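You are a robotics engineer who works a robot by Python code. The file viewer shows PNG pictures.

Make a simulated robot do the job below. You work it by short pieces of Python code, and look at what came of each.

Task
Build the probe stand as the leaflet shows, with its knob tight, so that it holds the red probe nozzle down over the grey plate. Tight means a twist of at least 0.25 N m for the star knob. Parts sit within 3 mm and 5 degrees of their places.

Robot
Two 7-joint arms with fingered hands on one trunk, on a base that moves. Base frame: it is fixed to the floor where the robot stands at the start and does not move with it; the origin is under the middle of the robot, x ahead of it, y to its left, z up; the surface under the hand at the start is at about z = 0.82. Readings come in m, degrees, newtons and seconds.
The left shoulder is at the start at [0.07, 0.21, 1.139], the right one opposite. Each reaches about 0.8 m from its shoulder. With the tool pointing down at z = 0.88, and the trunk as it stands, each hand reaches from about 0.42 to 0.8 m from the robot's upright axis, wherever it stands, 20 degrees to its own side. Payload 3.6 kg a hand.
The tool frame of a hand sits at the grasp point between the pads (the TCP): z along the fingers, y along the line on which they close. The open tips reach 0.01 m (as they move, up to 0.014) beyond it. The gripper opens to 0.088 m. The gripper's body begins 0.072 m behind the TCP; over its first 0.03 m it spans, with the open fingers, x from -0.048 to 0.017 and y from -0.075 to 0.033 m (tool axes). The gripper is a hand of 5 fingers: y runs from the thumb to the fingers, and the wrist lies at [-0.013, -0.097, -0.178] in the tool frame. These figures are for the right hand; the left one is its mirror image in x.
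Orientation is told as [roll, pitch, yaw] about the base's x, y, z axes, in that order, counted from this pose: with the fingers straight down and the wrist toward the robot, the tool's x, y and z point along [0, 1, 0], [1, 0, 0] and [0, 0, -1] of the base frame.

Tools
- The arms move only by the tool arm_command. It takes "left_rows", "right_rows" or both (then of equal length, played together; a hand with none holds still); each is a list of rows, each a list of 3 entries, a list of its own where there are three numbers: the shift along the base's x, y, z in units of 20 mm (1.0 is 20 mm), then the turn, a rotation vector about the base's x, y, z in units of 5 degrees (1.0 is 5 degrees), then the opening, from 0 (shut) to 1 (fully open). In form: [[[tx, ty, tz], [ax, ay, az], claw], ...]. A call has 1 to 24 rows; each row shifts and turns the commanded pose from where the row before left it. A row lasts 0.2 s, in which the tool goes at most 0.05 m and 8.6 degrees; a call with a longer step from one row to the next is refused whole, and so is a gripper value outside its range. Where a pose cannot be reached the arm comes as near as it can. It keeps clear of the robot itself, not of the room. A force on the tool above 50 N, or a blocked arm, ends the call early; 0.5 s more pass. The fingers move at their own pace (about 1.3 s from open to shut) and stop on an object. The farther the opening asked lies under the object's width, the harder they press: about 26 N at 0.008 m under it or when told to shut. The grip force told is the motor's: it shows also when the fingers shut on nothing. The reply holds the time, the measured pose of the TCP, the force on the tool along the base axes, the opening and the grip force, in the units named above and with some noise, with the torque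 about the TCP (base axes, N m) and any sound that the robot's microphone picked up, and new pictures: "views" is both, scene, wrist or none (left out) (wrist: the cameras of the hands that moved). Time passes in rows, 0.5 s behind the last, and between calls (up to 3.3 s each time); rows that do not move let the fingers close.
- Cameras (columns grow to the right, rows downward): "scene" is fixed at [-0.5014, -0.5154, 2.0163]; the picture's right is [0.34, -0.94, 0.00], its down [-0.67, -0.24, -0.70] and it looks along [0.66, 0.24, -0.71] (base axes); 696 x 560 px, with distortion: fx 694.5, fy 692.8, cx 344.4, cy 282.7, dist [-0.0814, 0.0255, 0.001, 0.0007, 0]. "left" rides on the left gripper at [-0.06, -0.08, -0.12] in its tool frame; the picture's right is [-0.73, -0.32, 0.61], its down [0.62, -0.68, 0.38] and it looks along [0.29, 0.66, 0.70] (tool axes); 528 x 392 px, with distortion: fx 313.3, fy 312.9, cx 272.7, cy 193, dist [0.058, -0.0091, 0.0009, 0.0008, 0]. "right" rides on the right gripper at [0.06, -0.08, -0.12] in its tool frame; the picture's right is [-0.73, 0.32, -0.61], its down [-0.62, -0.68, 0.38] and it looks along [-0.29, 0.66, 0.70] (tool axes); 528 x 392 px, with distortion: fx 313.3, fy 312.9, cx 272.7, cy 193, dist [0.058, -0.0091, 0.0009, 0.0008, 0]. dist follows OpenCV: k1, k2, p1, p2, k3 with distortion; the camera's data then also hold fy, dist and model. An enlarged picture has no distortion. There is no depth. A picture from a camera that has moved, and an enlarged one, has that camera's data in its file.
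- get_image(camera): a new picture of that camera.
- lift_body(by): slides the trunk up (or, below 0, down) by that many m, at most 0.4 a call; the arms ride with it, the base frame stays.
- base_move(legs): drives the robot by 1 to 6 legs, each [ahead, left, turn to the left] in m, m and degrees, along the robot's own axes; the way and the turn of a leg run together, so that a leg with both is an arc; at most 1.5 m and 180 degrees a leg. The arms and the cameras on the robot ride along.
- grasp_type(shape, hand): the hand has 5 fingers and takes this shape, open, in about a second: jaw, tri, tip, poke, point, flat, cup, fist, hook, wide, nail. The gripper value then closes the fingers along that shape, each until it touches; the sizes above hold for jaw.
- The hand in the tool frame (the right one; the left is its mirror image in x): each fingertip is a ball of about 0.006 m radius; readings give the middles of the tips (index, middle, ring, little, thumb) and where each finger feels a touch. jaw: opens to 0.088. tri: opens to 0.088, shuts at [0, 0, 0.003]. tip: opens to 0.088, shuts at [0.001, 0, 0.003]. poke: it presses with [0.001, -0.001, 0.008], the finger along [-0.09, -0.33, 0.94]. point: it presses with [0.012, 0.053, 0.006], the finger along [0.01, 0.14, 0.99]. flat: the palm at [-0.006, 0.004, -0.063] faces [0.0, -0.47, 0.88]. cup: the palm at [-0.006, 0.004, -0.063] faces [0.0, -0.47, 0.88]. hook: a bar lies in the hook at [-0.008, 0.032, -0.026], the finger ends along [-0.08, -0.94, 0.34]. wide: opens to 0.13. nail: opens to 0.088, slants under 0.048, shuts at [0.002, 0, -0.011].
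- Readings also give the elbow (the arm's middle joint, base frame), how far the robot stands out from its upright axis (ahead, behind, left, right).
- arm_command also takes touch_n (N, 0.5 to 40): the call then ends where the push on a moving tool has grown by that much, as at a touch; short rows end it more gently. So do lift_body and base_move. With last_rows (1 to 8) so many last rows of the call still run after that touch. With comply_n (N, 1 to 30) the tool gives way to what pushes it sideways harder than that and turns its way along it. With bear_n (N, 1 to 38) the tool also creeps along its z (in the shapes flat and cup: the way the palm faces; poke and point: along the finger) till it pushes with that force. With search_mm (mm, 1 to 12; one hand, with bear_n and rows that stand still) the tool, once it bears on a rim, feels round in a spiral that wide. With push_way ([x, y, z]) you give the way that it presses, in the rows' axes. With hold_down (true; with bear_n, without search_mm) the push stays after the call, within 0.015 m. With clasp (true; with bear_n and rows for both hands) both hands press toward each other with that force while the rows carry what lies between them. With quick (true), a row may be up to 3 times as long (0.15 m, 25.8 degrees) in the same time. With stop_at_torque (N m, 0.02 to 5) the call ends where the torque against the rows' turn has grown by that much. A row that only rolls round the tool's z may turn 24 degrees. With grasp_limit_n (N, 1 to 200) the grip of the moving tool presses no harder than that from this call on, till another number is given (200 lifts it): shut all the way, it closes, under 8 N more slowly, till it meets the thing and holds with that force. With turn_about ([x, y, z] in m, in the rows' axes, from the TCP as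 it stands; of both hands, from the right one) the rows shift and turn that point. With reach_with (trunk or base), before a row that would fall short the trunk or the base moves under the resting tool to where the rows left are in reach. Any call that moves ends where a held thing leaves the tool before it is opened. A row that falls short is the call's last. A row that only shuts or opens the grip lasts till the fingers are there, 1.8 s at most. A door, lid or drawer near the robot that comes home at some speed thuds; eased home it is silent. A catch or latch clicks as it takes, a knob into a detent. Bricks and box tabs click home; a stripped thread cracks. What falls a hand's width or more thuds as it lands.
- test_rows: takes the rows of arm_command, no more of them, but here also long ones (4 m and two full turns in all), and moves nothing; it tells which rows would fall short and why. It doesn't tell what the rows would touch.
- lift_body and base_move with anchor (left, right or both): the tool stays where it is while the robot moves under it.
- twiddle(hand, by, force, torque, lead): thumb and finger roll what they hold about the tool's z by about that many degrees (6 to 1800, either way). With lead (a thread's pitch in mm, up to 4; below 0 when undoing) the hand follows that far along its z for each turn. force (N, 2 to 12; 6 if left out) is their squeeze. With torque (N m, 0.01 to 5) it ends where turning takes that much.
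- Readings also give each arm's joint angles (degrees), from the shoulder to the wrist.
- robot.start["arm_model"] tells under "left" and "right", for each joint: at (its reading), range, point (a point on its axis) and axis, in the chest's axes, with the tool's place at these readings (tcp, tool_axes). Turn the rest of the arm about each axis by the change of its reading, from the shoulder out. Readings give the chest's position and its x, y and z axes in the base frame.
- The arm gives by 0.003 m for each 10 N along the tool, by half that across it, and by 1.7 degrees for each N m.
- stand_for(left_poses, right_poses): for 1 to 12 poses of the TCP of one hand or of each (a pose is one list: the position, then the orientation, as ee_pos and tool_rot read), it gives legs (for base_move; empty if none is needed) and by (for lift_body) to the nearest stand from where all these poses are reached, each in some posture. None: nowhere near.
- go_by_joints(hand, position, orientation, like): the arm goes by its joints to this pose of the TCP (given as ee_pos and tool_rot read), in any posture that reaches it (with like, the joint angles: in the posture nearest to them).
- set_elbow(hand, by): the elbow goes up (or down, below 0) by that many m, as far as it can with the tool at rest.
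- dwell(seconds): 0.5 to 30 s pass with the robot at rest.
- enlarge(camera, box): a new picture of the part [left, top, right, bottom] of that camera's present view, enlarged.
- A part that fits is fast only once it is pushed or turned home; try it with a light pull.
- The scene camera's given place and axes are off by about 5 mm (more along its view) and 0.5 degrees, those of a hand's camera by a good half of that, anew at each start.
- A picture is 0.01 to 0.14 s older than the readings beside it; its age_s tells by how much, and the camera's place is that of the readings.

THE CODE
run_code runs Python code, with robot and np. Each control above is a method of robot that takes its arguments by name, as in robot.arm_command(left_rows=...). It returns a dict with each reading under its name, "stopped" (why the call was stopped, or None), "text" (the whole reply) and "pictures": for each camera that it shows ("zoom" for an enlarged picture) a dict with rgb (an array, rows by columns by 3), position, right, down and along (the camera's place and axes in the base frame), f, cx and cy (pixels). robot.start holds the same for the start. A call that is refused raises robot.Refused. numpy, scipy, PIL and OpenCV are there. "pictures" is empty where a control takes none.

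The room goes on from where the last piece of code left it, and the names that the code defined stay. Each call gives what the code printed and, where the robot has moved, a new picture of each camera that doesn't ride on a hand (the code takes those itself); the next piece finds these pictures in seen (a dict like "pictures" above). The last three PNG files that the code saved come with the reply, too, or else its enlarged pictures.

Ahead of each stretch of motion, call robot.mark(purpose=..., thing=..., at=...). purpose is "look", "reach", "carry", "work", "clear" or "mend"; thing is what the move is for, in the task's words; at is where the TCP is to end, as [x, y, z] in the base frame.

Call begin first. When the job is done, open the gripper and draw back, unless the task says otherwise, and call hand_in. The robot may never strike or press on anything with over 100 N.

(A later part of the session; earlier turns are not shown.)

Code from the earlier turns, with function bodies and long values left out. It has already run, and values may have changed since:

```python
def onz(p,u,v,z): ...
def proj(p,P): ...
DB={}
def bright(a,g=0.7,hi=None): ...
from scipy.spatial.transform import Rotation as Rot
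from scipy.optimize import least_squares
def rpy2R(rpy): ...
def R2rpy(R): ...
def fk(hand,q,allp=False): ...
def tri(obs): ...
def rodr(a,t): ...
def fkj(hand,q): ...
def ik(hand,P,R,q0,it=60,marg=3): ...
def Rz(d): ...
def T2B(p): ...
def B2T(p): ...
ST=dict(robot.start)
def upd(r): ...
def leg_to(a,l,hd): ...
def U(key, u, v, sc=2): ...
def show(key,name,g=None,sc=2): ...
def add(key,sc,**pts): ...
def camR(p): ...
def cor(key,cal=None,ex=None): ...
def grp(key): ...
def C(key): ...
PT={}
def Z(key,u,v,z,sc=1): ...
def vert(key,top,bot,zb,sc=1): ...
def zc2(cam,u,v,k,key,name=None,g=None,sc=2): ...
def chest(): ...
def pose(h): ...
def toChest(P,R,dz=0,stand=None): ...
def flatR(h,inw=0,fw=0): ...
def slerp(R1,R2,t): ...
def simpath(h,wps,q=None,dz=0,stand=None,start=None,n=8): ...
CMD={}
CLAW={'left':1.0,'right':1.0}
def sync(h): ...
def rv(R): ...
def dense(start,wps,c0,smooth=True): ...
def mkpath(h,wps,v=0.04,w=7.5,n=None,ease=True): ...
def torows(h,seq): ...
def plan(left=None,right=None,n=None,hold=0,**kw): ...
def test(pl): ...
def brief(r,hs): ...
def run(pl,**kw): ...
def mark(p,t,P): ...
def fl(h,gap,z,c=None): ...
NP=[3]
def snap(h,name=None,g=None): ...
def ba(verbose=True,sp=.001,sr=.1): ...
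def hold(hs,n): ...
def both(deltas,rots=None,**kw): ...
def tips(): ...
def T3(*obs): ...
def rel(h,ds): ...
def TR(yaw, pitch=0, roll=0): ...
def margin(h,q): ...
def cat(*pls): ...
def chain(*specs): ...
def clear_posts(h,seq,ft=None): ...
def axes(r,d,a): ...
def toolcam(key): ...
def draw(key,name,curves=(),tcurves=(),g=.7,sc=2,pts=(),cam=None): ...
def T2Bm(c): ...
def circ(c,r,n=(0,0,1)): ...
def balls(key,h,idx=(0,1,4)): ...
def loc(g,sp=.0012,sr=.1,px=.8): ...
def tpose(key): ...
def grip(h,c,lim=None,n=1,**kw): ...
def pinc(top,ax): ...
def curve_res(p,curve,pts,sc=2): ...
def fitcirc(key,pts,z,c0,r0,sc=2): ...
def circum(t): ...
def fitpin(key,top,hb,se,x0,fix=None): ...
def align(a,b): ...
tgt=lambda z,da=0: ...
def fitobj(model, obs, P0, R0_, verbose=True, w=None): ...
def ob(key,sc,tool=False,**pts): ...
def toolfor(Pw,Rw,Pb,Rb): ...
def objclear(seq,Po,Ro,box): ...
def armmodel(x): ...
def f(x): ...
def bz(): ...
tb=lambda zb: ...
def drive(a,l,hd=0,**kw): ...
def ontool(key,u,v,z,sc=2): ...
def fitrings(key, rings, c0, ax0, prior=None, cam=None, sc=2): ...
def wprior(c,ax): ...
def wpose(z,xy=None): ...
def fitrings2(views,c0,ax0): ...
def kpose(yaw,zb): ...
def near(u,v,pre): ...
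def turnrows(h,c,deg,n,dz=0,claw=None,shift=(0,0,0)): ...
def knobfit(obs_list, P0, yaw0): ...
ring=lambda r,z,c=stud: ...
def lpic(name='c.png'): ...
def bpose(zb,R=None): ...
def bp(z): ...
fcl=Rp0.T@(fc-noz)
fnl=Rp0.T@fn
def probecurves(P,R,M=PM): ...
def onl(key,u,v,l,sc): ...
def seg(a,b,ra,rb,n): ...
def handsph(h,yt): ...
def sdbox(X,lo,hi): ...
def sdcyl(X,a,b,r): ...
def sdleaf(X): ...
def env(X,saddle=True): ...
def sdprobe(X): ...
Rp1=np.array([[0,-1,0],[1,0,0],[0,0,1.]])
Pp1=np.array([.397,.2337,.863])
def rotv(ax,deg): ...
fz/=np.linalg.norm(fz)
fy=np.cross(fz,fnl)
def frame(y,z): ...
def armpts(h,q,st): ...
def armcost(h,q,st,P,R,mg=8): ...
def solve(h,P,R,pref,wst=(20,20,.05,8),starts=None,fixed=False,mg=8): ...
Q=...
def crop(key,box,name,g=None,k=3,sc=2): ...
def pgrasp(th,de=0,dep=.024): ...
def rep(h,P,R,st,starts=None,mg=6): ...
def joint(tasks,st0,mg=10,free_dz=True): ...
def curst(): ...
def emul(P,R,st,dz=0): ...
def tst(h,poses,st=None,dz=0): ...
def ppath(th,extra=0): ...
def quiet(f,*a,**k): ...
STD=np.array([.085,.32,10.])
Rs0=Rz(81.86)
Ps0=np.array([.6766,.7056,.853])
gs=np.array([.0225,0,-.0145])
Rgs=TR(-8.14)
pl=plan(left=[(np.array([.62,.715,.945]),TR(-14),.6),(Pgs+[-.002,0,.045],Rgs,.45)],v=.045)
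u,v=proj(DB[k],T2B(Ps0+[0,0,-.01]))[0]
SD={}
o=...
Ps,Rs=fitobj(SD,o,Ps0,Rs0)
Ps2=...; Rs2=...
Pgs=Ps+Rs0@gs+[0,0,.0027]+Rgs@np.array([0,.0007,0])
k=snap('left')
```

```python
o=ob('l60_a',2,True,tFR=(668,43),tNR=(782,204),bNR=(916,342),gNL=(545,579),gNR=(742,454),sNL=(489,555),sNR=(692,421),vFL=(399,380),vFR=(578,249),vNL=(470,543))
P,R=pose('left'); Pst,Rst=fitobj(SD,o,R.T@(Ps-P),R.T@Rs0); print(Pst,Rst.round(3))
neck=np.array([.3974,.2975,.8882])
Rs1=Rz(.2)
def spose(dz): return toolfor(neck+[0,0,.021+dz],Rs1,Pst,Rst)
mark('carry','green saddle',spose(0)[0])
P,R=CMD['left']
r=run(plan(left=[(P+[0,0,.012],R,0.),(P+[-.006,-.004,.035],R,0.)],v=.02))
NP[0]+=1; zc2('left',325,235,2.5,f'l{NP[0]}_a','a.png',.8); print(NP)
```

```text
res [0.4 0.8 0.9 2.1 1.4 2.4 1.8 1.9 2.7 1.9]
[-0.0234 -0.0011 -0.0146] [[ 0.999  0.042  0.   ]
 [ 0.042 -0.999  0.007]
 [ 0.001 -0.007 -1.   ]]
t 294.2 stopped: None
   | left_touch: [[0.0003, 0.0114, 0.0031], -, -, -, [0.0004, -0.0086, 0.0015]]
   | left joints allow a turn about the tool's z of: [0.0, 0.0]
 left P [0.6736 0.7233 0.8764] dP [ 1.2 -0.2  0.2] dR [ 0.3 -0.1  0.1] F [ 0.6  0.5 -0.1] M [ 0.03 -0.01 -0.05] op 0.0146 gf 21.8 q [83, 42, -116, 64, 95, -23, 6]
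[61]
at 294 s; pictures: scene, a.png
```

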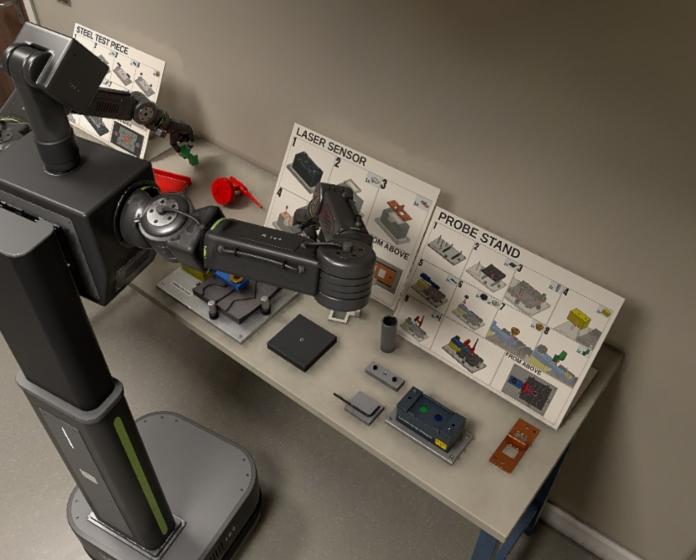

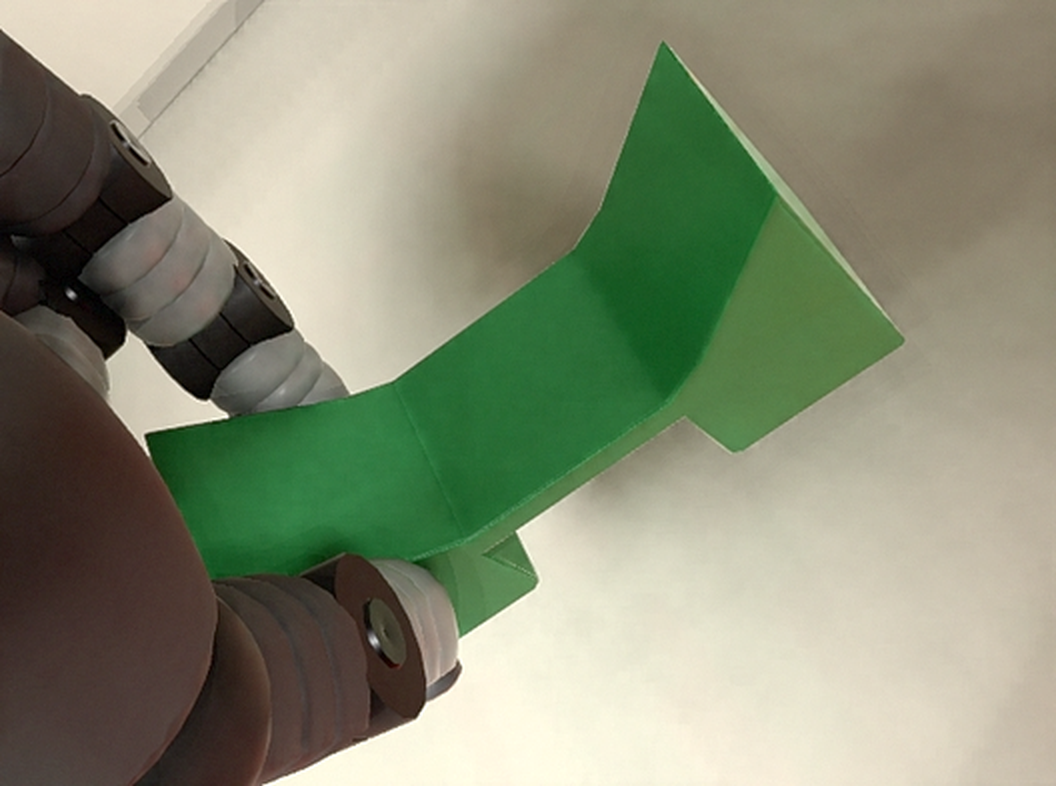

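```python
o=ob('l61_a',2,True,tFR=(663,41),tNR=(777,197),bNR=(905,342),gNL=(538,580),gNR=(734,453),sNL=(482,554),sNR=(685,417),vFL=(393,381),vFR=(572,251),vNL=(465,538),tFL=(145,434))
Pst,Rst=fitobj(SD,o,Pst,Rst); print(Pst,Rst.round(3))
Pg,Rg=spose(.018); print(Pg)
pl=plan(left=[(np.array([.645,.68,.93]),TR(-17),0.),(np.array([.55,.52,.965]),TR(-48),0.),(np.array([.45,.335,.958]),TR(-82),0.),(Pg+[0,0,.014],Rg,0.),(Pg,Rg,0.)],v=.045)
test(pl); r=run(pl)
NP[0]+=1; k=snap('left','b.png',.8); zc2('left',325,235,2.5,f'l{NP[0]}_a','a.png',.8); print(NP)
zc2('right',60,40,4,f'r{NP[0]}_a','c.png',.8)
```

```text
res [1.  0.6 0.9 2.1 1.  1.6 1.6 2.4 2.2 1.3 0.7]
[-0.0232  0.0002 -0.0137] [[ 0.999  0.026 -0.025]
 [ 0.026 -0.999  0.022]
 [-0.024 -0.023 -0.999]]
[0.4202 0.2981 0.913 ]
14 rows: every row is in reach
left fingertips at the last pose, as now bent (base frame): [[0.49, 0.132, 0.91], [0.503, 0.146, 0.961], [0.518, 0.144, 0.966], [0.528, 0.142, 0.97], [0.498, 0.156, 0.91]]
t 297.6 stopped: None
   | left_touch: [[-0.0003, 0.0116, 0.0032], -, -, -, [-0.0007, -0.0092, 0.002]]
   | left joints allow a turn about the tool's z of: [0.0, 0.0]
 left P [0.4209 0.2978 0.9122] dP [ 0.6 -0.3 -0.8] dR [-0.2  0.1 -0.2] F [-0.3 -0.  -0.3] M [0.01 0.03 0.02] op 0.0147 gf 21.9 q [88, 18, -118, 114, 78, -27, 0]
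[62]
at 298 s; pictures: scene, b.png, a.png, c.png
```

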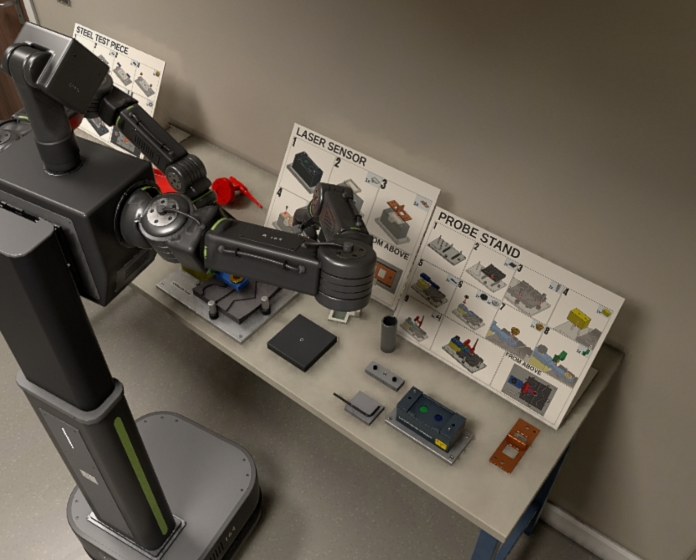

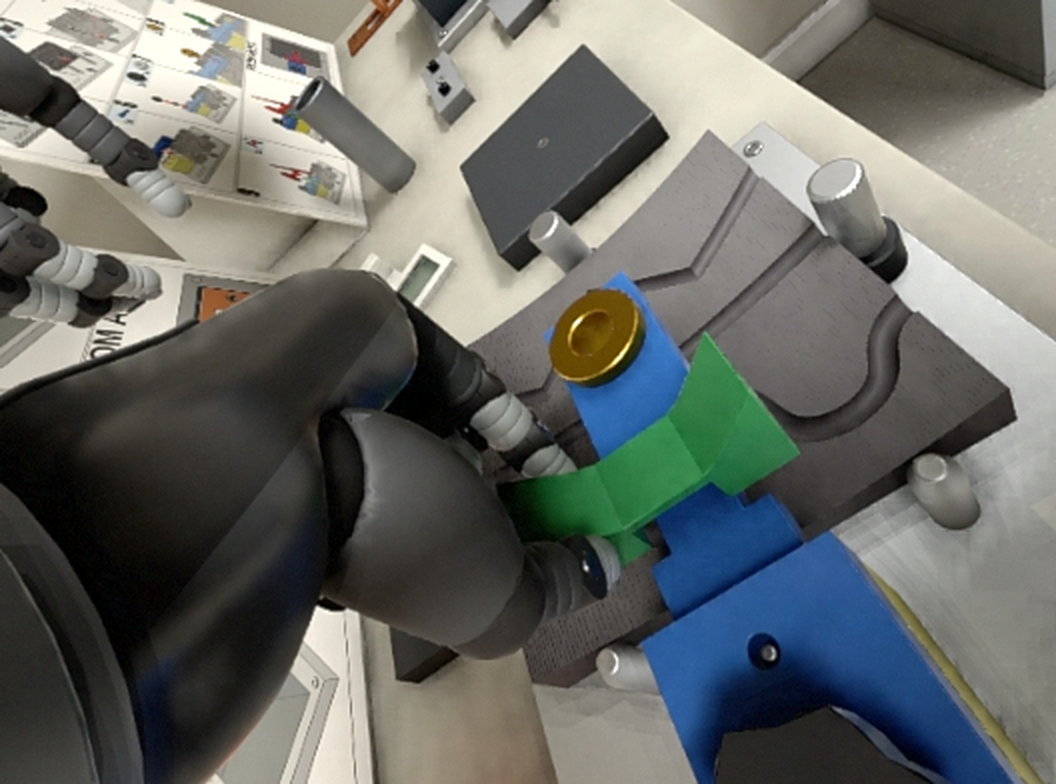

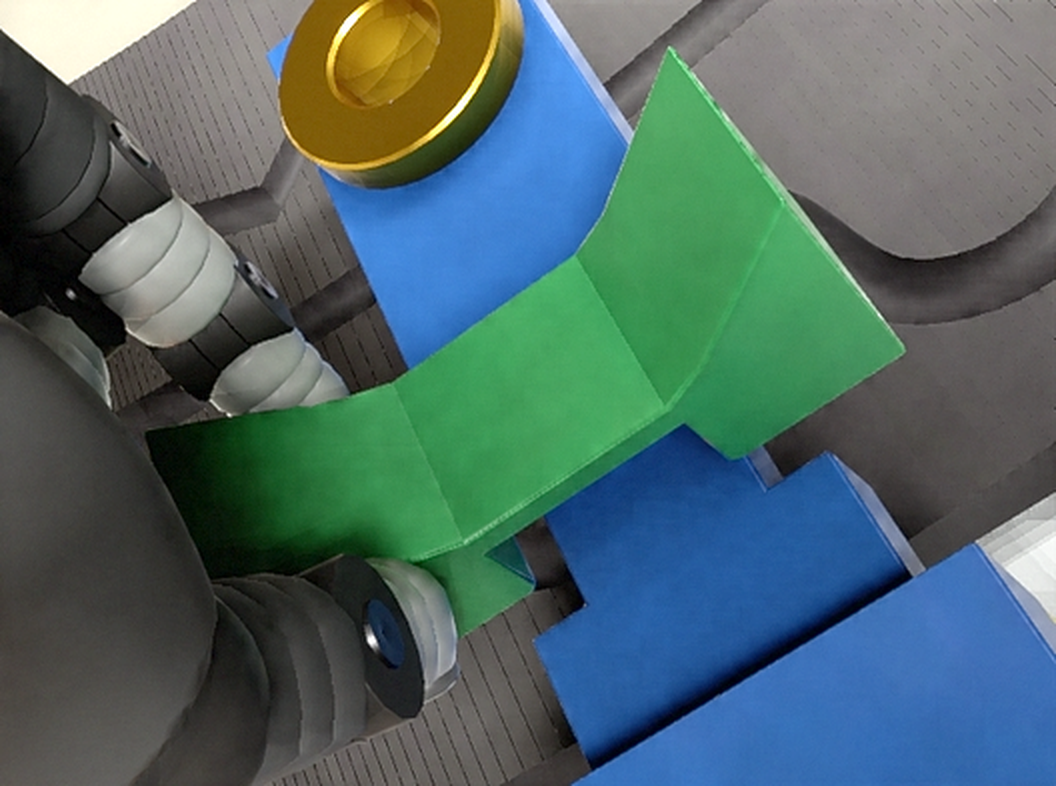

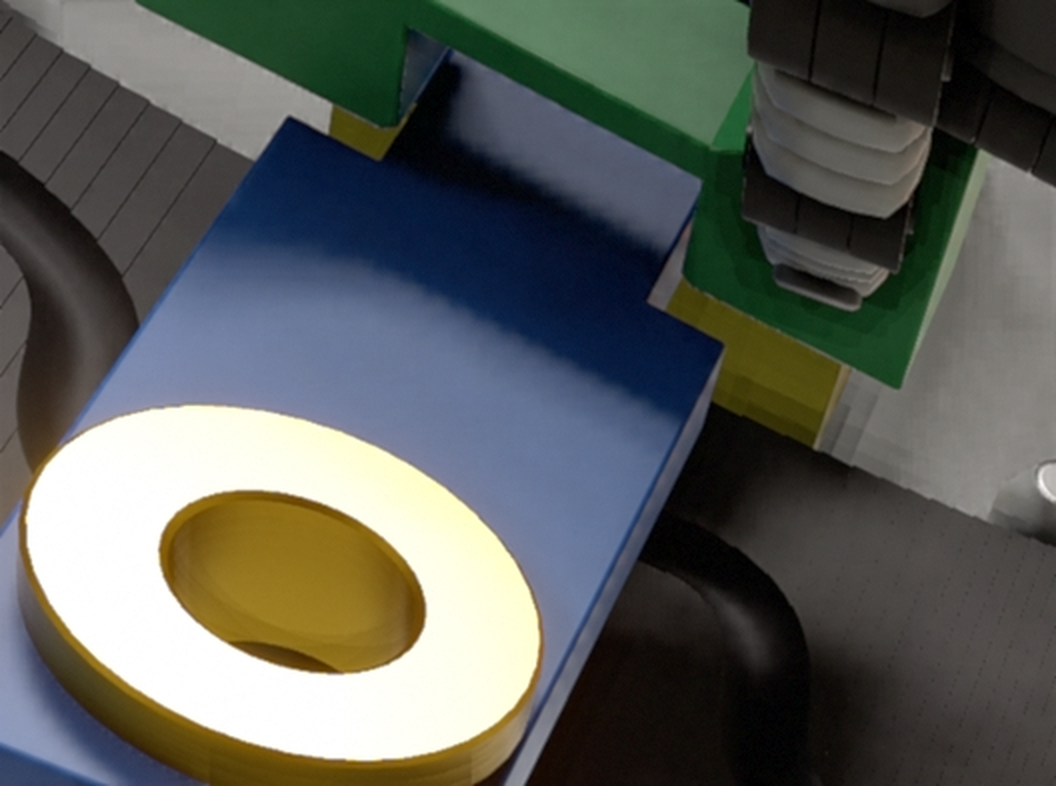

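```python
add('l62_a',2,anNR=(831,452),aiNR=(767,490),aiNL=(587,604),anNL=(534,641),ahFR=(977,543),aeL=(268,50),bushC=(383,52))
add('l62_full',2,post=(768,652),pL1=(930,467),pL2=(609,659),ahFL=(640,642),sNR=(754,149))
add('r62_a',2,anFR=(289,116),aiFR=(380,160),aiFL=(647,301),anFL=(724,345),bushC=(293,582))
snap('right'); add('r62_full',2,pL2=(271,129),pB1=(325,216),pB2=(276,400),sFR=(240,523),sFL=(359,97),aeL=(112,227))
loc('l62',sp=.003,sr=.2); loc('r62',sp=.003,sr=.2)
ba(['bushC','aeL','anFR','anFL','anNL','anNR','aiNR','aiNL','aiFR','aiFL'],sp=.0015,sr=.15)
P,R=tpose('l62_a'); print(P,CMD['left'][0],pose('left')[0])
ol=dict(tFR=(670,46),tNR=(785,200),bNR=(906,350),sNL=(484,557),sNR=(685,424),vFL=(394,382),vFR=(575,256),vNL=(463,543),vNR=(667,405),tFL=(146,432))
Pw1,Rw1=fitobj(SD,ob('l62_a',2,**ol)+ob('r62_a',2,sFR=(408,28),sFL=(703,179),bFL=(902,389),vFL=(714,149)),neck+[0,0,.039],Rs1); print(Pw1,np.degrees(Rot.from_matrix(Rw1).as_rotvec()))
nk=np.mean([B2T(PT[n]) for n in ('aiNR','aiNL','aiFR','aiFL')],0); print('neck',nk,'slot mouth',Pw1+Rw1@[0,0,-.0322])
```

```text
l62 shift [-0.4  0.4 -0.5] [-0.01 -0.03 -0.05] {'sNR': 0.2, 'post': 0.8, 'pL1': 0.6, 'pL2': 2.0, 'bushC': 9.2, 'aeL': 2.4, 'anNL': 1.6, 'anNR': 0.8, 'aiNR': 1.1, 'ahFL': 1.0, 'ahFR': 0.9, 'aiNL': 0.3}
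r62 shift [ 1.1  0.1 -0.5] [ 0.23 -0.    0.39] {'sFL': 1.1, 'pL2': 2.3, 'pB1': 2.0, 'pB2': 2.3, 'sFR': 0.8, 'bushC': 11.1, 'aeL': 3.1, 'anFR': 0.7, 'aiFR': 0.9, 'aiFL': 0.8, 'anFL': 0.4}
s [-1.7  4.3 -1.6] [-0.38 -0.04  0.09] sd [1.8 1.8 2.7]
l [-1.8 -3.4 -1.3] [ 0.1   0.1  -0.14] sd [0.6 0.6 0.8]
r [0.9 0.5 4.2] [-0.07 -0.13 -0.01] sd [0.6 0.5 0.8]
rk1     [0.3373 0.6387 0.8747] sd [0.8 1.2 1.6] [2.8, 2.4]
nFR     [0.4139 0.4431 0.8318] sd [0.6 0.6 1. ] [3.8, 1.2, 1.0]
bushC   [0.3981 0.2334 0.8947] sd [0.4 0.4 0.8] [0.4, 1.5, 0.9, 0.5]
aeL     [0.4149 0.2122 0.8886] sd [0.5 0.4 0.8] [0.1, 0.6, 0.4, 2.6]
anFR    [0.3798 0.2867 0.888 ] sd [0.4 0.4 0.8] [0.8, 0.2, 0.7, 0.5, 0.2]
aiFR    [0.3867 0.2869 0.8882] sd [0.4 0.4 0.8] [0.9, 1.4, 0.4, 0.4, 0.4]
anNL    [0.4152 0.3082 0.8882] sd [0.4 0.4 0.8] [0.2, 0.8, 1.3, 1.0, 1.0]
aiFL    [0.4086 0.287  0.888 ] sd [0.4 0.4 0.8] [0.3, 2.0, 0.3, 0.3, 0.5]
anFL    [0.4154 0.2867 0.8879] sd [0.4 0.4 0.8] [1.2, 0.5, 0.9, 0.9, 0.2]
anNR    [0.3796 0.3084 0.888 ] sd [0.4 0.4 0.8] [1.7, 0.4, 0.4, 0.6]
aiNR    [0.3865 0.3083 0.8882] sd [0.4 0.4 0.8] [0.6, 0.6, 0.9, 0.6]
aiNL    [0.4085 0.3081 0.888 ] sd [0.4 0.4 0.8] [0.5, 0.4, 0.3]
cost 256 958 {'l0': [-0.3, 0.5, -0.9], 'l1': [-0.3, -1.0, 0.4], 'l2': [-0.3, 0.6, -0.3], 'l24': [-0.1, 0.8, 0.4], 'l26': [1.1, 0.2, -0.2], 'l29': [0.7, 0.9, -0.5], 'l3': [0.5, 0.0, 1.3], 'l30': [0.4, 0.4, 0.7], 'l33': [-0.5, 0.3, 0.1], 'l34': [0.8, -0.5, -0.0], 'l38': [-1.5, 0.2, 1.0], 'l39': [1.7, 0.8, 0.0], 'l40': [0.5, -0.7, 0.6], 'l56': [0.0, 0.2, -1.3], 'l62': [-0.3, 0.5, -0.2], 'l7': [0.3, -0.2, -0.2], 'l9': [0.9, 0.1, 0.9], 'r1': [-0.3, -0.9, -0.1], 'r12': [0.4, 0.0, -0.9], 'r13': [-0.7, 0.4, -0.4], 'r14': [0.4, 0.6, 0.2], 'r17': [-0.4, 0.4, -0.4], 'r19': [0.8, -0.6, -1.4], 'r2': [0.2, 0.1, 1.7], 'r3':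 [-0.1, -0.4, -0.1], 'r45': [-0.6, -0.2, 1.3], 'r46': [-1.1, -0.6, 1.2], 'r47': [0.0, -0.7, 0.1], 'r53': [0.2, -1.7, -0.3], 'r56': [-0.9, 0.4, 0.3], 'r58': [-0.2, -0.7, -1.4], 'r62': [-0.3, 0.5, -0.2], 'r7': [-0.5, 0.3, -1.1]}
[0.421  0.2974 0.913 ] [0.4202 0.2981 0.913 ] [0.4209 0.2978 0.9122]
res [2.7 1.2 2.4 2.3 3.  2.3 3.3 4.2 4.6 1.6 2.3 5.3 2.  5.6]
[0.3981 0.2961 0.9252] [ 0.3795 -1.9846  0.6604]
neck [0.3976 0.2976 0.8881] slot mouth [0.3992 0.2963 0.8931]
at 298 s; pictures: none, as the robot has not moved
```

```python
def mkSD(m):
    L,Hh,T_,sw,sh,vw,vd=m; S={}
    for nm,(x,z) in dict(t=(L,0),b=(L,-Hh),s=(sw,-sh),v=(vw,-vd),g=(sw+.0005,-Hh+.0003)).items():
        for e,sx in (('L',1),('R',-1)):
            for f_,sy in (('N',1),('F',-1)): S[nm+f_+e]=[sx*x,sy*T_,z]
    return S
V=[(ob('l59_a',2,tFL=(220,520),tNL=(300,696),tFR=(744,134),tNR=(872,298),bNL=(467,749),bNR=(981,406),sNL=(566,627),sNR=(767,492),vFL=(458,451),vFR=(640,320),vNL=(551,617),vNR=(748,482),gNL=(611,650),gNR=(810,519)),Ps,Rs),
   (ob('l62_a',2,**ol,gNR=(735,460),gNL=(537,584))+ob('r62_a',2,sFR=(408,28),sFL=(703,179),bFL=(902,389),vFL=(714,149),gFR=(398,127),gFL=(684,283)),Pw1,Rw1),
   (ob('l9_saddle',2,**{k.rstrip('_'):v[0] for k,v in Q.items() if k!='vNR'})+ob('l2_saddle',2,**{k.rstrip('_'):v[1] for k,v in Q.items() if k!='vNR'}),Ps0,Rs0)]
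m0=np.array([.0308,.0322,.0096,.012,.021,.0108,.017])
def f(x):
    S=mkSD(m0+x[:7]); r=[]
    for i,(o,P0,R0_) in enumerate(V):
        e=x[7+6*i:13+6*i]; R_=Rot.from_rotvec(e[3:]).as_matrix()@R0_
        r+=[proj(cam,fr(P0+e[:3]+R_@np.array(S[n])))[0]-((np.array([u,v])+.5)/sc-.5) for cam,fr,n,u,v,sc in o]
    return np.r_[np.concatenate(r),x[:7]/.002]
s=least_squares(f,np.zeros(25),x_scale=1e-3); print((m0+s.x[:7])*1000, np.linalg.norm(s.fun[:-7].reshape(-1,2),axis=1).round(1))
SD=mkSD(m0+s.x[:7]); sm=m0+s.x[:7]
e=s.x[13:19]; Pw2=Pw1+e[:3]; Rw2=Rot.from_rotvec(e[3:]).as_matrix()@Rw1; print(Pw2,np.degrees(Rot.from_matrix(Rw2).as_rotvec()),'mouth',Pw2+Rw2@[0,0,-sm[1]],nk)
Pw3,Rw3=fitobj(SD,V[1][0][:12],Pw2,Rw2); print('left only',Pw3,np.degrees(Rot.from_matrix(Rw3).as_rotvec()),'mouth',Pw3+Rw3@[0,0,-sm[1]])
```

```text
[30.9244 32.768   9.7659 11.4387 21.0021 11.4521 17.1065] [0.5 0.2 1.  0.3 1.  0.5 1.1 1.  0.6 0.3 0.5 1.1 0.5 0.6 0.9 0.5 0.7 1.6 1.1 1.2 0.5 0.9 1.4 0.5 0.6 2.4 1.1 1.1 0.4 1.6 3.6 2.6 1.  1.5 1.4 0.5 1.3 0.3 0.4 0.6 0.6 0.8 0.6 0.8 0.8 1.  0.8 1.4 1.
 0.7 1.  0.9 1.  0.9 0.6 0.1 0.3 0.3]
[0.3981 0.2962 0.9255] [ 0.1572 -1.7847  0.6245] mouth [0.3991 0.2963 0.8927] [0.3976 0.2976 0.8881]
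res [0.4 0.4 0.4 1.7 0.9 0.7 1.1 0.8 1.5 0.3 0.6 1.9]
left only [0.3981 0.2965 0.9259] [-0.0281 -1.4031  0.3292] mouth [0.3989 0.2965 0.8931]
at 298 s; pictures: none, as the robot has not moved
```

```python
Pw2=(Pw2+Pw3)/2; Rw2=rotv([0,1,0],-.2)@slerp(Rw2,Rw3,.5)
CMD['left']=(P,R); Pst=R.T@(Pw2-P); Rst=R.T@Rw2
neck=nk.copy(); Rs1=Rz(.4)
mark('carry','green saddle',spose(0)[0])
rows=[(*spose(dz),0.) for dz in [.0155,.0145,.0135,.012,.0105,.009,.007,.005,.003,.0015,0,-.001,-.002]]
r=run({'left':rows},touch_n=3)
NP[0]+=1; k=snap('left'); zc2('left',325,235,2.5,f'l{NP[0]}_a','a.png',.8); print(NP, spose(0)[0])
zc2('right',60,40,4,f'r{NP[0]}_a','c.png',.8)
```

```text
t 301.0 stopped: stopped in row 13 (left hand): the force on the tool changed by as much as was asked; the commanded pose now lies on the row's line, as far along as the tool got
   | left_touch: [[0.0004, 0.0107, 0.0033], -, -, -, [-0.0004, -0.0094, 0.0023]]
   | left joints allow a turn about the tool's z of: [0.0, 0.0]
   | stopped in row 13 (left hand): the force on the tool changed by as much as was asked; the commanded pose now lies on the row's line, as far along as the tool got
 left P [0.4204 0.2996 0.8947] dP [0.2 1.  1. ] dR [ 0.4 -0.3  0.1] F [-0.8 -0.1 -0.9] M [ 0.   -0.01  0.01] op 0.0146 gf 22.1 q [86, 17, -119, 111, 81, -26, -4]
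[63] [0.4201 0.2986 0.8957]
at 301 s; pictures: scene, a.png, c.png
```

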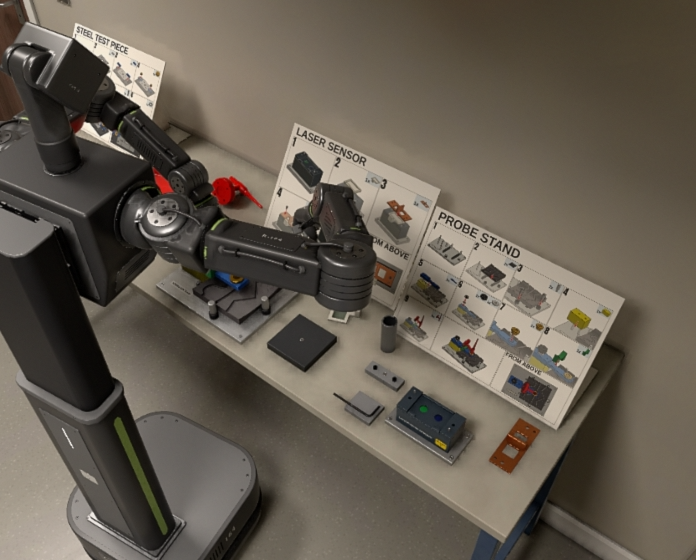

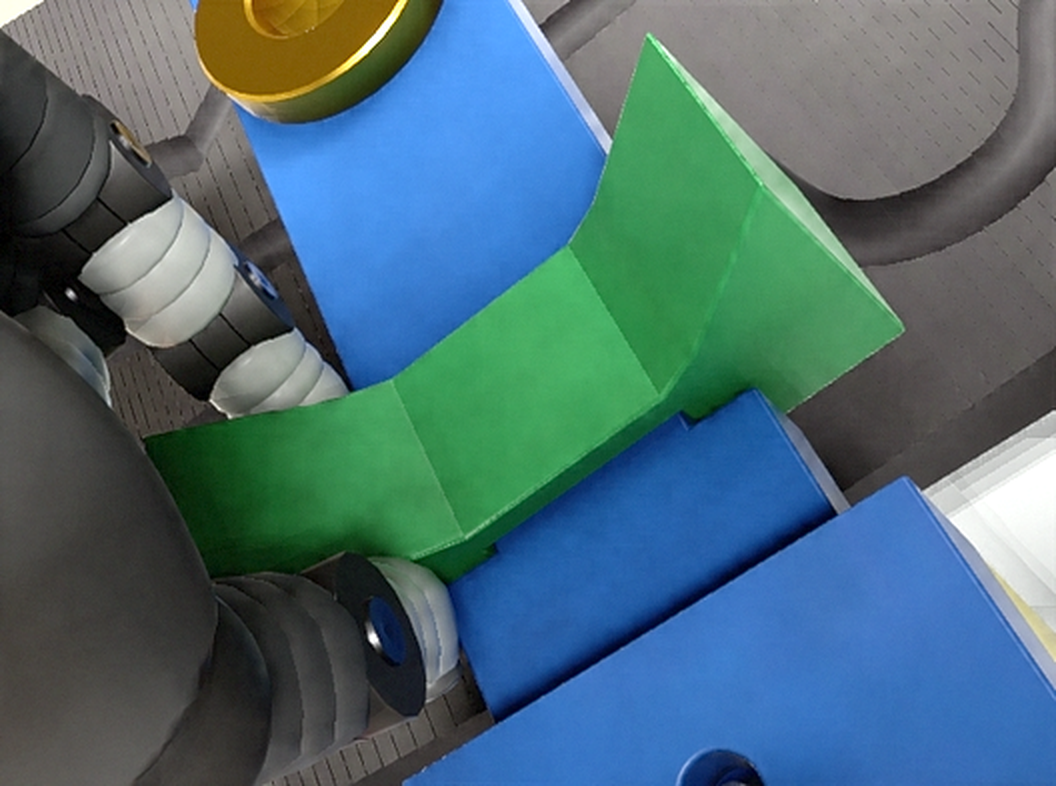

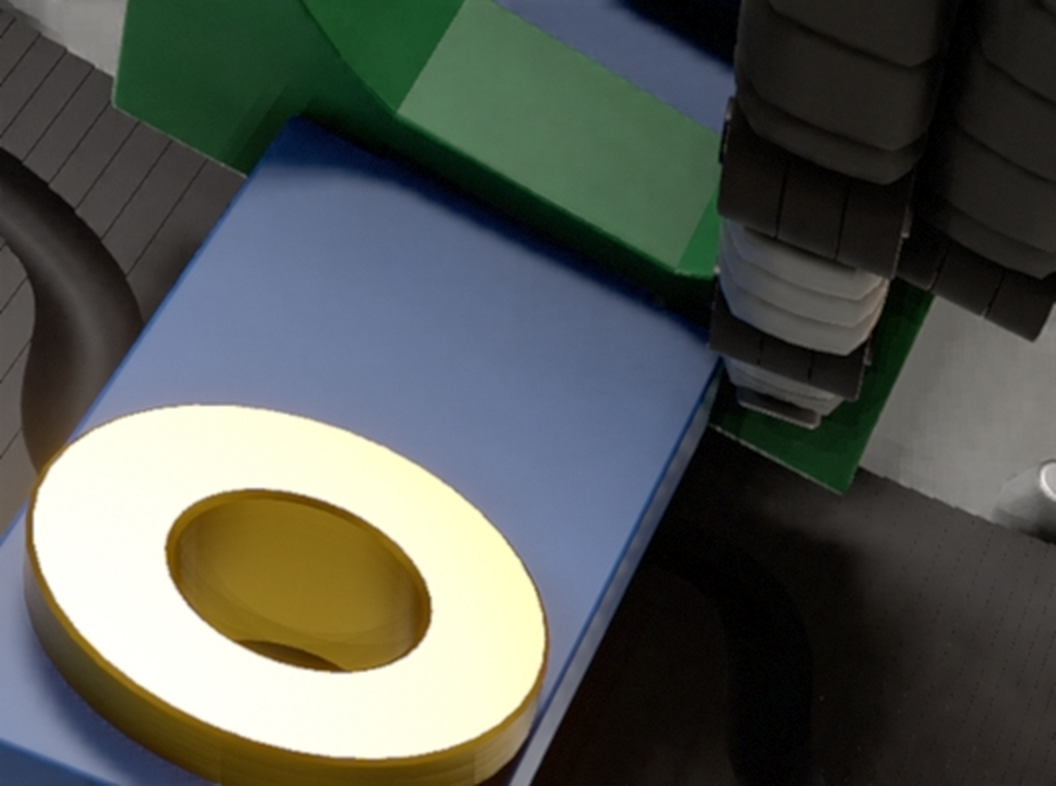

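```python
F=np.array([B2T(PT[f'fh{i}']) for i in (1,2,3,4)]); tail=B2T(PT['tail']); noz=B2T(PT['noz'])
PR={f'fh{i+1}':(fcl+.025*(np.cos(a)*fz+np.sin(a)*fy)) for i,a in enumerate(np.radians([-45,45,135,-135]))}; PR.update(tail=np.array([0,0,.1635]),noz=np.zeros(3))
A_=np.array([PR[n] for n in PR]); B_=np.array([B2T(PT[n]) for n in PR]); Rr,_=Rot.align_vectors(B_-B_.mean(0),A_-A_.mean(0)); Rp0=Rr.as_matrix(); Pp0=B_.mean(0)-Rp0@A_.mean(0)
print(Pp0,(np.linalg.norm(A_@Rp0.T+Pp0-B_,axis=1)*1000).round(1))
pg,Rpg=pgrasp(50,0,.022)
def clear(h,P,R,yt,probe=None,saddle=True):
    S=handsph(h,yt); X=P+S[:,:3]@R.T; out={'env':(env(X,saddle)-S[:,3]).min()}
    if probe is not None: out.update({k:(v-S[:,3]).min() for k,v in sdprobe((X-probe[0])@probe[1]).items()})
    return {k:round(float(v*1000)) for k,v in out.items()}
A=(Pp0+Rp0@pg,Rp0@Rpg); print(A)
for d in (0,.015,.03,.045): print(d,clear('right',A[0]-d*A[1][:,2],A[1],.0235,(Pp0,Rp0)))
Pl,Rl=CMD['left']; CL=CLAW['left']; CLAW['left']=.32
Lw=[(Pl+[0,0,.022],Rl,.32),(np.array([.425,.33,.962]),TR(-88),.32),(np.array([.42,.60,.985]),TR(-75),.32)]
pre=A[0]-.045*A[1][:,2]; R0r=CMD['right'][1]
Rw_=[(np.array([.535,.20,.985]),slerp(R0r,A[1],.35),.39),(np.array([.585,.36,.955]),slerp(R0r,A[1],.85),.4),(pre,A[1],.4)]
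pL=plan(left=Lw,v=.04)['left']; pR=plan(right=Rw_,v=.04,w=8)['right']; print(len(pL),len(pR))
dl=3; pR=[(*CMD['right'],CLAW['right'])]*dl+pR; pL=pL+[pL[-1]]*(len(pR)-len(pL))
pl={'left':pL,'right':pR}; test(pl); CLAW['left']=CL
for a,b in zip(pL,pR):
    Sa=handsph('left',.02); Sb=handsph('right',.023); Xa=a[0]+Sa[:,:3]@a[1].T; Xb=b[0]+Sb[:,:3]@b[1].T
    print(round(1000*(np.linalg.norm(Xa[:,None]-Xb,axis=2)-Sa[:,3:4]-Sb[:,3]).min()),clear('right',b[0],b[1],.023)['env'],end=' | ')
print(); simpath('right',[x[:2] for x in pR[4::2]]+[A],n=3)
```

```text
[0.7041 0.5746 0.8327] [0.2 0.1 0.2 0.1 0.1 0.1]
(array([0.6334, 0.5016, 0.8707]), array([[ 0.3043,  0.9253, -0.2261],
       [ 0.5612,  0.0176,  0.8275],
       [ 0.7697, -0.3787, -0.514 ]]))
0 {'env': 19, 'fl': 10, 'neck': 9, 'body': 16, 'tail': 17}
0.015 {'env': 12, 'fl': 10, 'neck': 23, 'body': 25, 'tail': 21}
0.03 {'env': 4, 'fl': 16, 'neck': 38, 'body': 35, 'tail': 27}
0.045 {'env': -8, 'fl': 28, 'neck': 53, 'body': 46, 'tail': 35}
11 16
19 rows: every row is in reach
left fingertips at the last pose, as now bent (base frame): [[0.591, 0.417, 0.982], [0.599, 0.432, 1.034], [0.614, 0.433, 1.04], [0.623, 0.434, 1.043], [0.592, 0.442, 0.982]]
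right fingertips at the last pose, as now bent (base frame): [[0.784, 0.228, 0.889], [0.777, 0.221, 0.877], [0.742, 0.181, 0.903], [0.737, 0.173, 0.899], [0.74, 0.238, 0.901]]
126 98 | 136 98 | 156 98 | 175 101 | 194 101 | 214 100 | 236 94 | 260 88 | 286 82 | 302 75 | 301 66 | 286 54 | 267 42 | 247 29 | 230 14 | 219 4 | 216 -9 | 213 -14 | 211 -8 | 
right [0.522 0.146 0.984] err 0.0 0.0 [ 109.   83. -127.  124.   99.  -37.  -16.]
right [0.53  0.181 0.985] err 0.1 0.1 [ 107.   77. -128.  123.   99.  -31.    2.]
right [0.54  0.221 0.984] err 0.2 0.0 [ 106.   70. -129.  121.   95.  -24.   24.]
right [0.554 0.269 0.977] err 0.2 0.1 [ 102.   61. -129.  119.   81.  -17.   55.]
right [0.57  0.321 0.966] err 0.2 0.1 [  89.   55. -116.  114.   61.  -19.   88.]
right [0.591 0.374 0.95 ] err 0.1 0.1 [  77.   46. -105.  107.   51.  -23.  108.]
right [0.623 0.431 0.917] err 0.0 0.0 [  70.   34. -100.   92.   48.  -23.  115.]
right [0.644 0.464 0.894] err 0.1 0.1 [ 68.  26. -99.  81.  50. -20. 116.]
right [0.633 0.502 0.871] err 0.0 0.0 [ 64.  19. -97.  75.  45. -21. 118.]
at 301 s; pictures: scene
```

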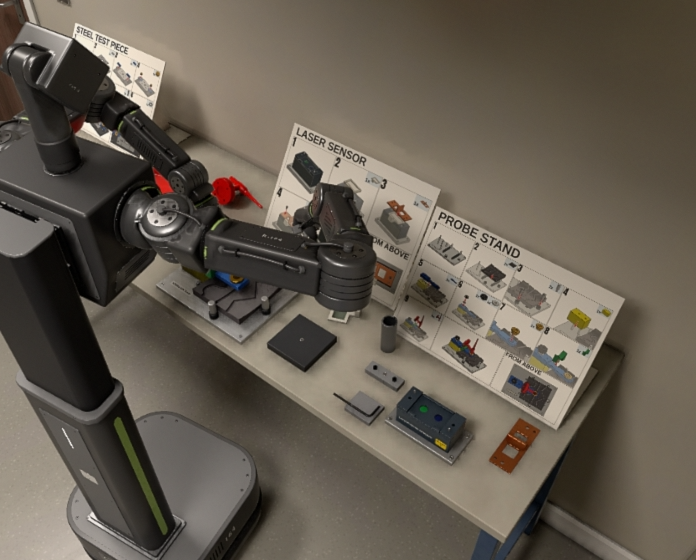

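```python
fnw=Rp0@fnl; uu=np.array([0,0,1.])-fnw[2]*fnw; uu/=np.linalg.norm(uu)
def which(h,P,R,yt):
    S=handsph(h,yt); X=P+S[:,:3]@R.T; d=env(X)-S[:,3]; i=d.argmin(); return i,X[i].round(3),round(d[i]*1000),round(1000*(sdleaf(X)-S[:,3]).min())
for th in (46,48,50):
    pg,Rpg=pgrasp(th,0,.023); A=(Pp0+Rp0@pg,Rp0@Rpg)
    print(th,which('right',*A,.0235),[clear('right',A[0]+d*uu,A[1],.0235,(Pp0,Rp0)) for d in (0,.02,.045)])
pg,Rpg=pgrasp(48,0,.023); A=(Pp0+Rp0@pg,Rp0@Rpg); pre=A[0]+.045*uu; print(A[0],pre)
Rw_=[(np.array([.53,.22,.99]),slerp(R0r,A[1],.35),.39),(np.array([.565,.39,.98]),slerp(R0r,A[1],.8),.4),(np.array([.625,.475,.95]),A[1],.4),(pre,A[1],.4)]
pR=plan(right=Rw_,v=.04,w=8)['right']; pR=[(*CMD['right'],CLAW['right'])]*dl+pR; pL=pL[:11]; pL=pL+[pL[-1]]*(len(pR)-len(pL))
pl={'left':pL,'right':pR}
for a,b in zip(pL,pR):
    Sa=handsph('left',.02); Sb=handsph('right',.023); Xa=a[0]+Sa[:,:3]@a[1].T; Xb=b[0]+Sb[:,:3]@b[1].T; c=clear('right',b[0],b[1],.023,(Pp0,Rp0))
    print(round(1000*(np.linalg.norm(Xa[:,None]-Xb,axis=2)-Sa[:,3:4]-Sb[:,3]).min()),c['env'],c['fl'],end=' | ')
print(); test(pl); q=simpath('right',[x[:2] for x in pR[4::2]]+[A],n=3)
st=np.r_[curst(),0]; W=armpts('right',q,st)[2]; print(W[3],W[5],sdleaf(W[3]+(W[5]-W[3])*np.linspace(0,1,6)[:,None]))
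p,Rg_=pg,Rpg; Bp=(Pp1+Rp1@p,Rp1@Rg_)
tst('right',[w[:2] for w in Rw_]+[A,(A[0]+[0,0,.08],A[1]),((A[0]+Bp[0])/2+[0,0,.12],slerp(A[1],Bp[1],.5)),(Bp[0]+[0,0,.05],Bp[1]),Bp,(Bp[0]-.04*Bp[1][:,2],Bp[1])])
```

```text
46 (np.int64(45), array([0.611, 0.392, 0.956]), 23, 23) [{'env': 23, 'fl': 10, 'neck': 10, 'body': 18, 'tail': 19}, {'env': 25, 'fl': 10, 'neck': 22, 'body': 31, 'tail': 34}, {'env': 27, 'fl': 20, 'neck': 43, 'body': 51, 'tail': 54}]
48 (np.int64(45), array([0.609, 0.389, 0.952]), 21, 21) [{'env': 21, 'fl': 10, 'neck': 10, 'body': 17, 'tail': 18}, {'env': 22, 'fl': 10, 'neck': 21, 'body': 30, 'tail': 33}, {'env': 25, 'fl': 20, 'neck': 42, 'body': 50, 'tail': 54}]
50 (np.int64(45), array([0.608, 0.387, 0.948]), 18, 18) [{'env': 18, 'fl': 10, 'neck': 10, 'body': 17, 'tail': 17}, {'env': 20, 'fl': 10, 'neck': 21, 'body': 29, 'tail': 32}, {'env': 22, 'fl': 19, 'neck': 42, 'body': 49, 'tail': 53}]
[0.6339 0.5013 0.8719] [0.6509 0.5016 0.9135]
126 98 360 | 136 98 360 | 156 98 360 | 172 101 351 | 186 101 333 | 200 103 314 | 215 99 293 | 233 94 271 | 250 89 245 | 258 83 218 | 250 74 190 | 226 64 162 | 200 56 135 | 183 45 104 | 179 31 70 | 186 26 43 | 189 27 25 | 190 25 20 | 
18 rows: every row is in reach
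left fingertips at the last pose, as now bent (base frame): [[0.591, 0.417, 0.982], [0.599, 0.432, 1.034], [0.614, 0.433, 1.04], [0.623, 0.434, 1.043], [0.592, 0.442, 0.982]]
right fingertips at the last pose, as now bent (base frame): [[0.804, 0.261, 0.908], [0.797, 0.254, 0.897], [0.762, 0.214, 0.924], [0.757, 0.206, 0.92], [0.759, 0.271, 0.92]]
right [0.521 0.155 0.986] err 0.1 0.1 [ 109.   82. -127.  125.   97.  -37.  -12.]
right [0.528 0.203 0.99 ] err 0.1 0.1 [ 108.   74. -128.  125.   93.  -30.   13.]
right [0.536 0.259 0.989] err 0.1 0.1 [ 104.   64. -127.  123.   80.  -23.   45.]
right [0.547 0.324 0.986] err 0.1 0.0 [  95.   55. -117.  120.   62.  -24.   81.]
right [0.565 0.389 0.98 ] err 0.1 0.1 [  84.   45. -106.  114.   51.  -30.  106.]
right [0.607 0.454 0.962] err 0.0 0.0 [  76.   33. -100.   99.   49.  -30.  118.]
right [0.644 0.495 0.925] err 0.2 0.2 [  73.   22. -101.   81.   54.  -25.  117.]
right [0.634 0.501 0.872] err 0.0 0.0 [  66.   19. -100.   74.   48.  -21.  118.]
[0.4754 0.1075 1.1122] [0.5851 0.3513 0.9932] [0.2379 0.2072 0.1766 0.1459 0.1152 0.0847]
right hand would fall short: row 8, 9, 10 (row 8: the arm would meet the other arm; short by 0.111 m and 37.0 degrees; another posture of the arm reaches the last pose; with reach_with the robot looks for a place from which the rows are in reach)
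at 301 s; pictures: scene
```

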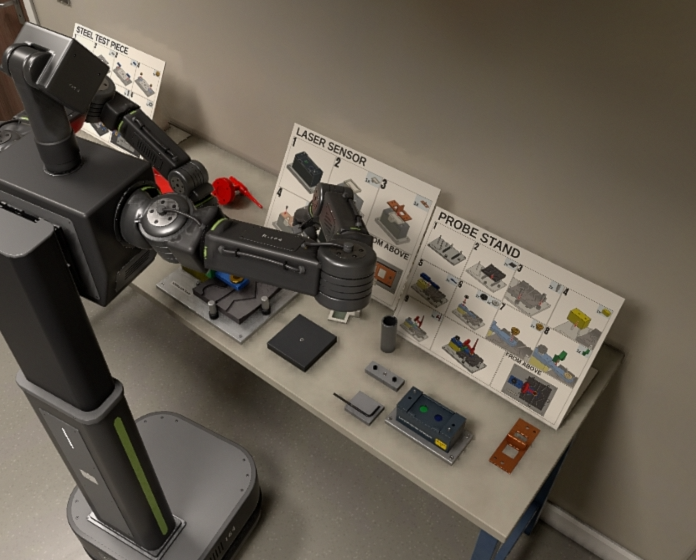

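```python
mark('clear','green saddle',pL[-1][0])
CLAW['left']=.32
r=run(hold(['left'],1)); print(ST['left_fingertips'])
r=run({'left':pL[:3]})
mark('reach','red probe',A[0])
r=run({'left':pL[3:],'right':pR[3:]})
NP[0]+=1; k=snap('right','a.png',.8); print(NP)
u,v=proj(DB[k],T2B(Pp0+Rp0@fcl))[0]; zc2('right',u,v,2,f'r{NP[0]}_a','b.png',.8)
k=snap('left'); u,v=proj(DB[k],T2B(neck))[0]; zc2('left',u,v,4,f'l{NP[0]}_a','c.png',.8)
```

```text
t 302.6 stopped: None
   | left_mean force: [-0.24, -1.62, 0.68]
   | left_touch: [-, -, -, -, [-0.0004, -0.0273, -0.0011]]
   | right_mean force: [-0.14, 0.11, -0.07]
   | left joints allow a turn about the tool's z of: [0.0, 0.0]
 left P [0.4191 0.2982 0.894 ] dP [-1.2 -1.4 -0.7] dR [0. 0. 0.] F [ 0.8 -3.9  1.6] M [ 0.08 -0.01 -0.01] op 0.03 gf 0.1 q [86, 17, -118, 111, 80, -26, -4]
[[0.0002, 0.0201, 0.0029], [0.0066, -0.0034, -0.0403], [0.0212, -0.0061, -0.0467], [0.0309, -0.0069, -0.0518], [-0.0002, -0.019, 0.0024]]
t 303.8 stopped: None
   | left joints allow a turn about the tool's z of: [170.0, 0.0]
 left P [0.4245 0.3395 0.9658] dP [-0.5 -0.9  1.1] dR [-0.4 -0.1 -0. ] F [ 0.6 -0.2  0. ] M [-0.02  0.   -0.05] op 0.0303 gf 0.1 q [96, 26, -116, 122, 84, -30, -4]
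t 308.3 stopped: None
   | left joints allow a turn about the tool's z of: [160.0, -60.0]
   | right joints allow a turn about the tool's z of: [80.0, -90.0]
 left P [0.4204 0.5996 0.985 ] dP [ 0.4 -0.4 -0. ] dR [-0.2  0.   0.2] F [-0.6 -0.7 -0.7] M [-0.01  0.02 -0.03] op 0.0289 gf 0.0 q [104, 75, -121, 123, 113, -46, -53]
 right P [0.6535 0.5024 0.9141] dP [2.6 0.9 0.6] dR [ 0.  -0.1  0.2] F [-0.2 -0.8  0.3] M [0.02 0.02 0.01] op 0.0344 gf 0.0 q [71, 20, -99, 76, 57, -24, 111]
[64]
at 308 s; pictures: scene, a.png, b.png, c.png
```

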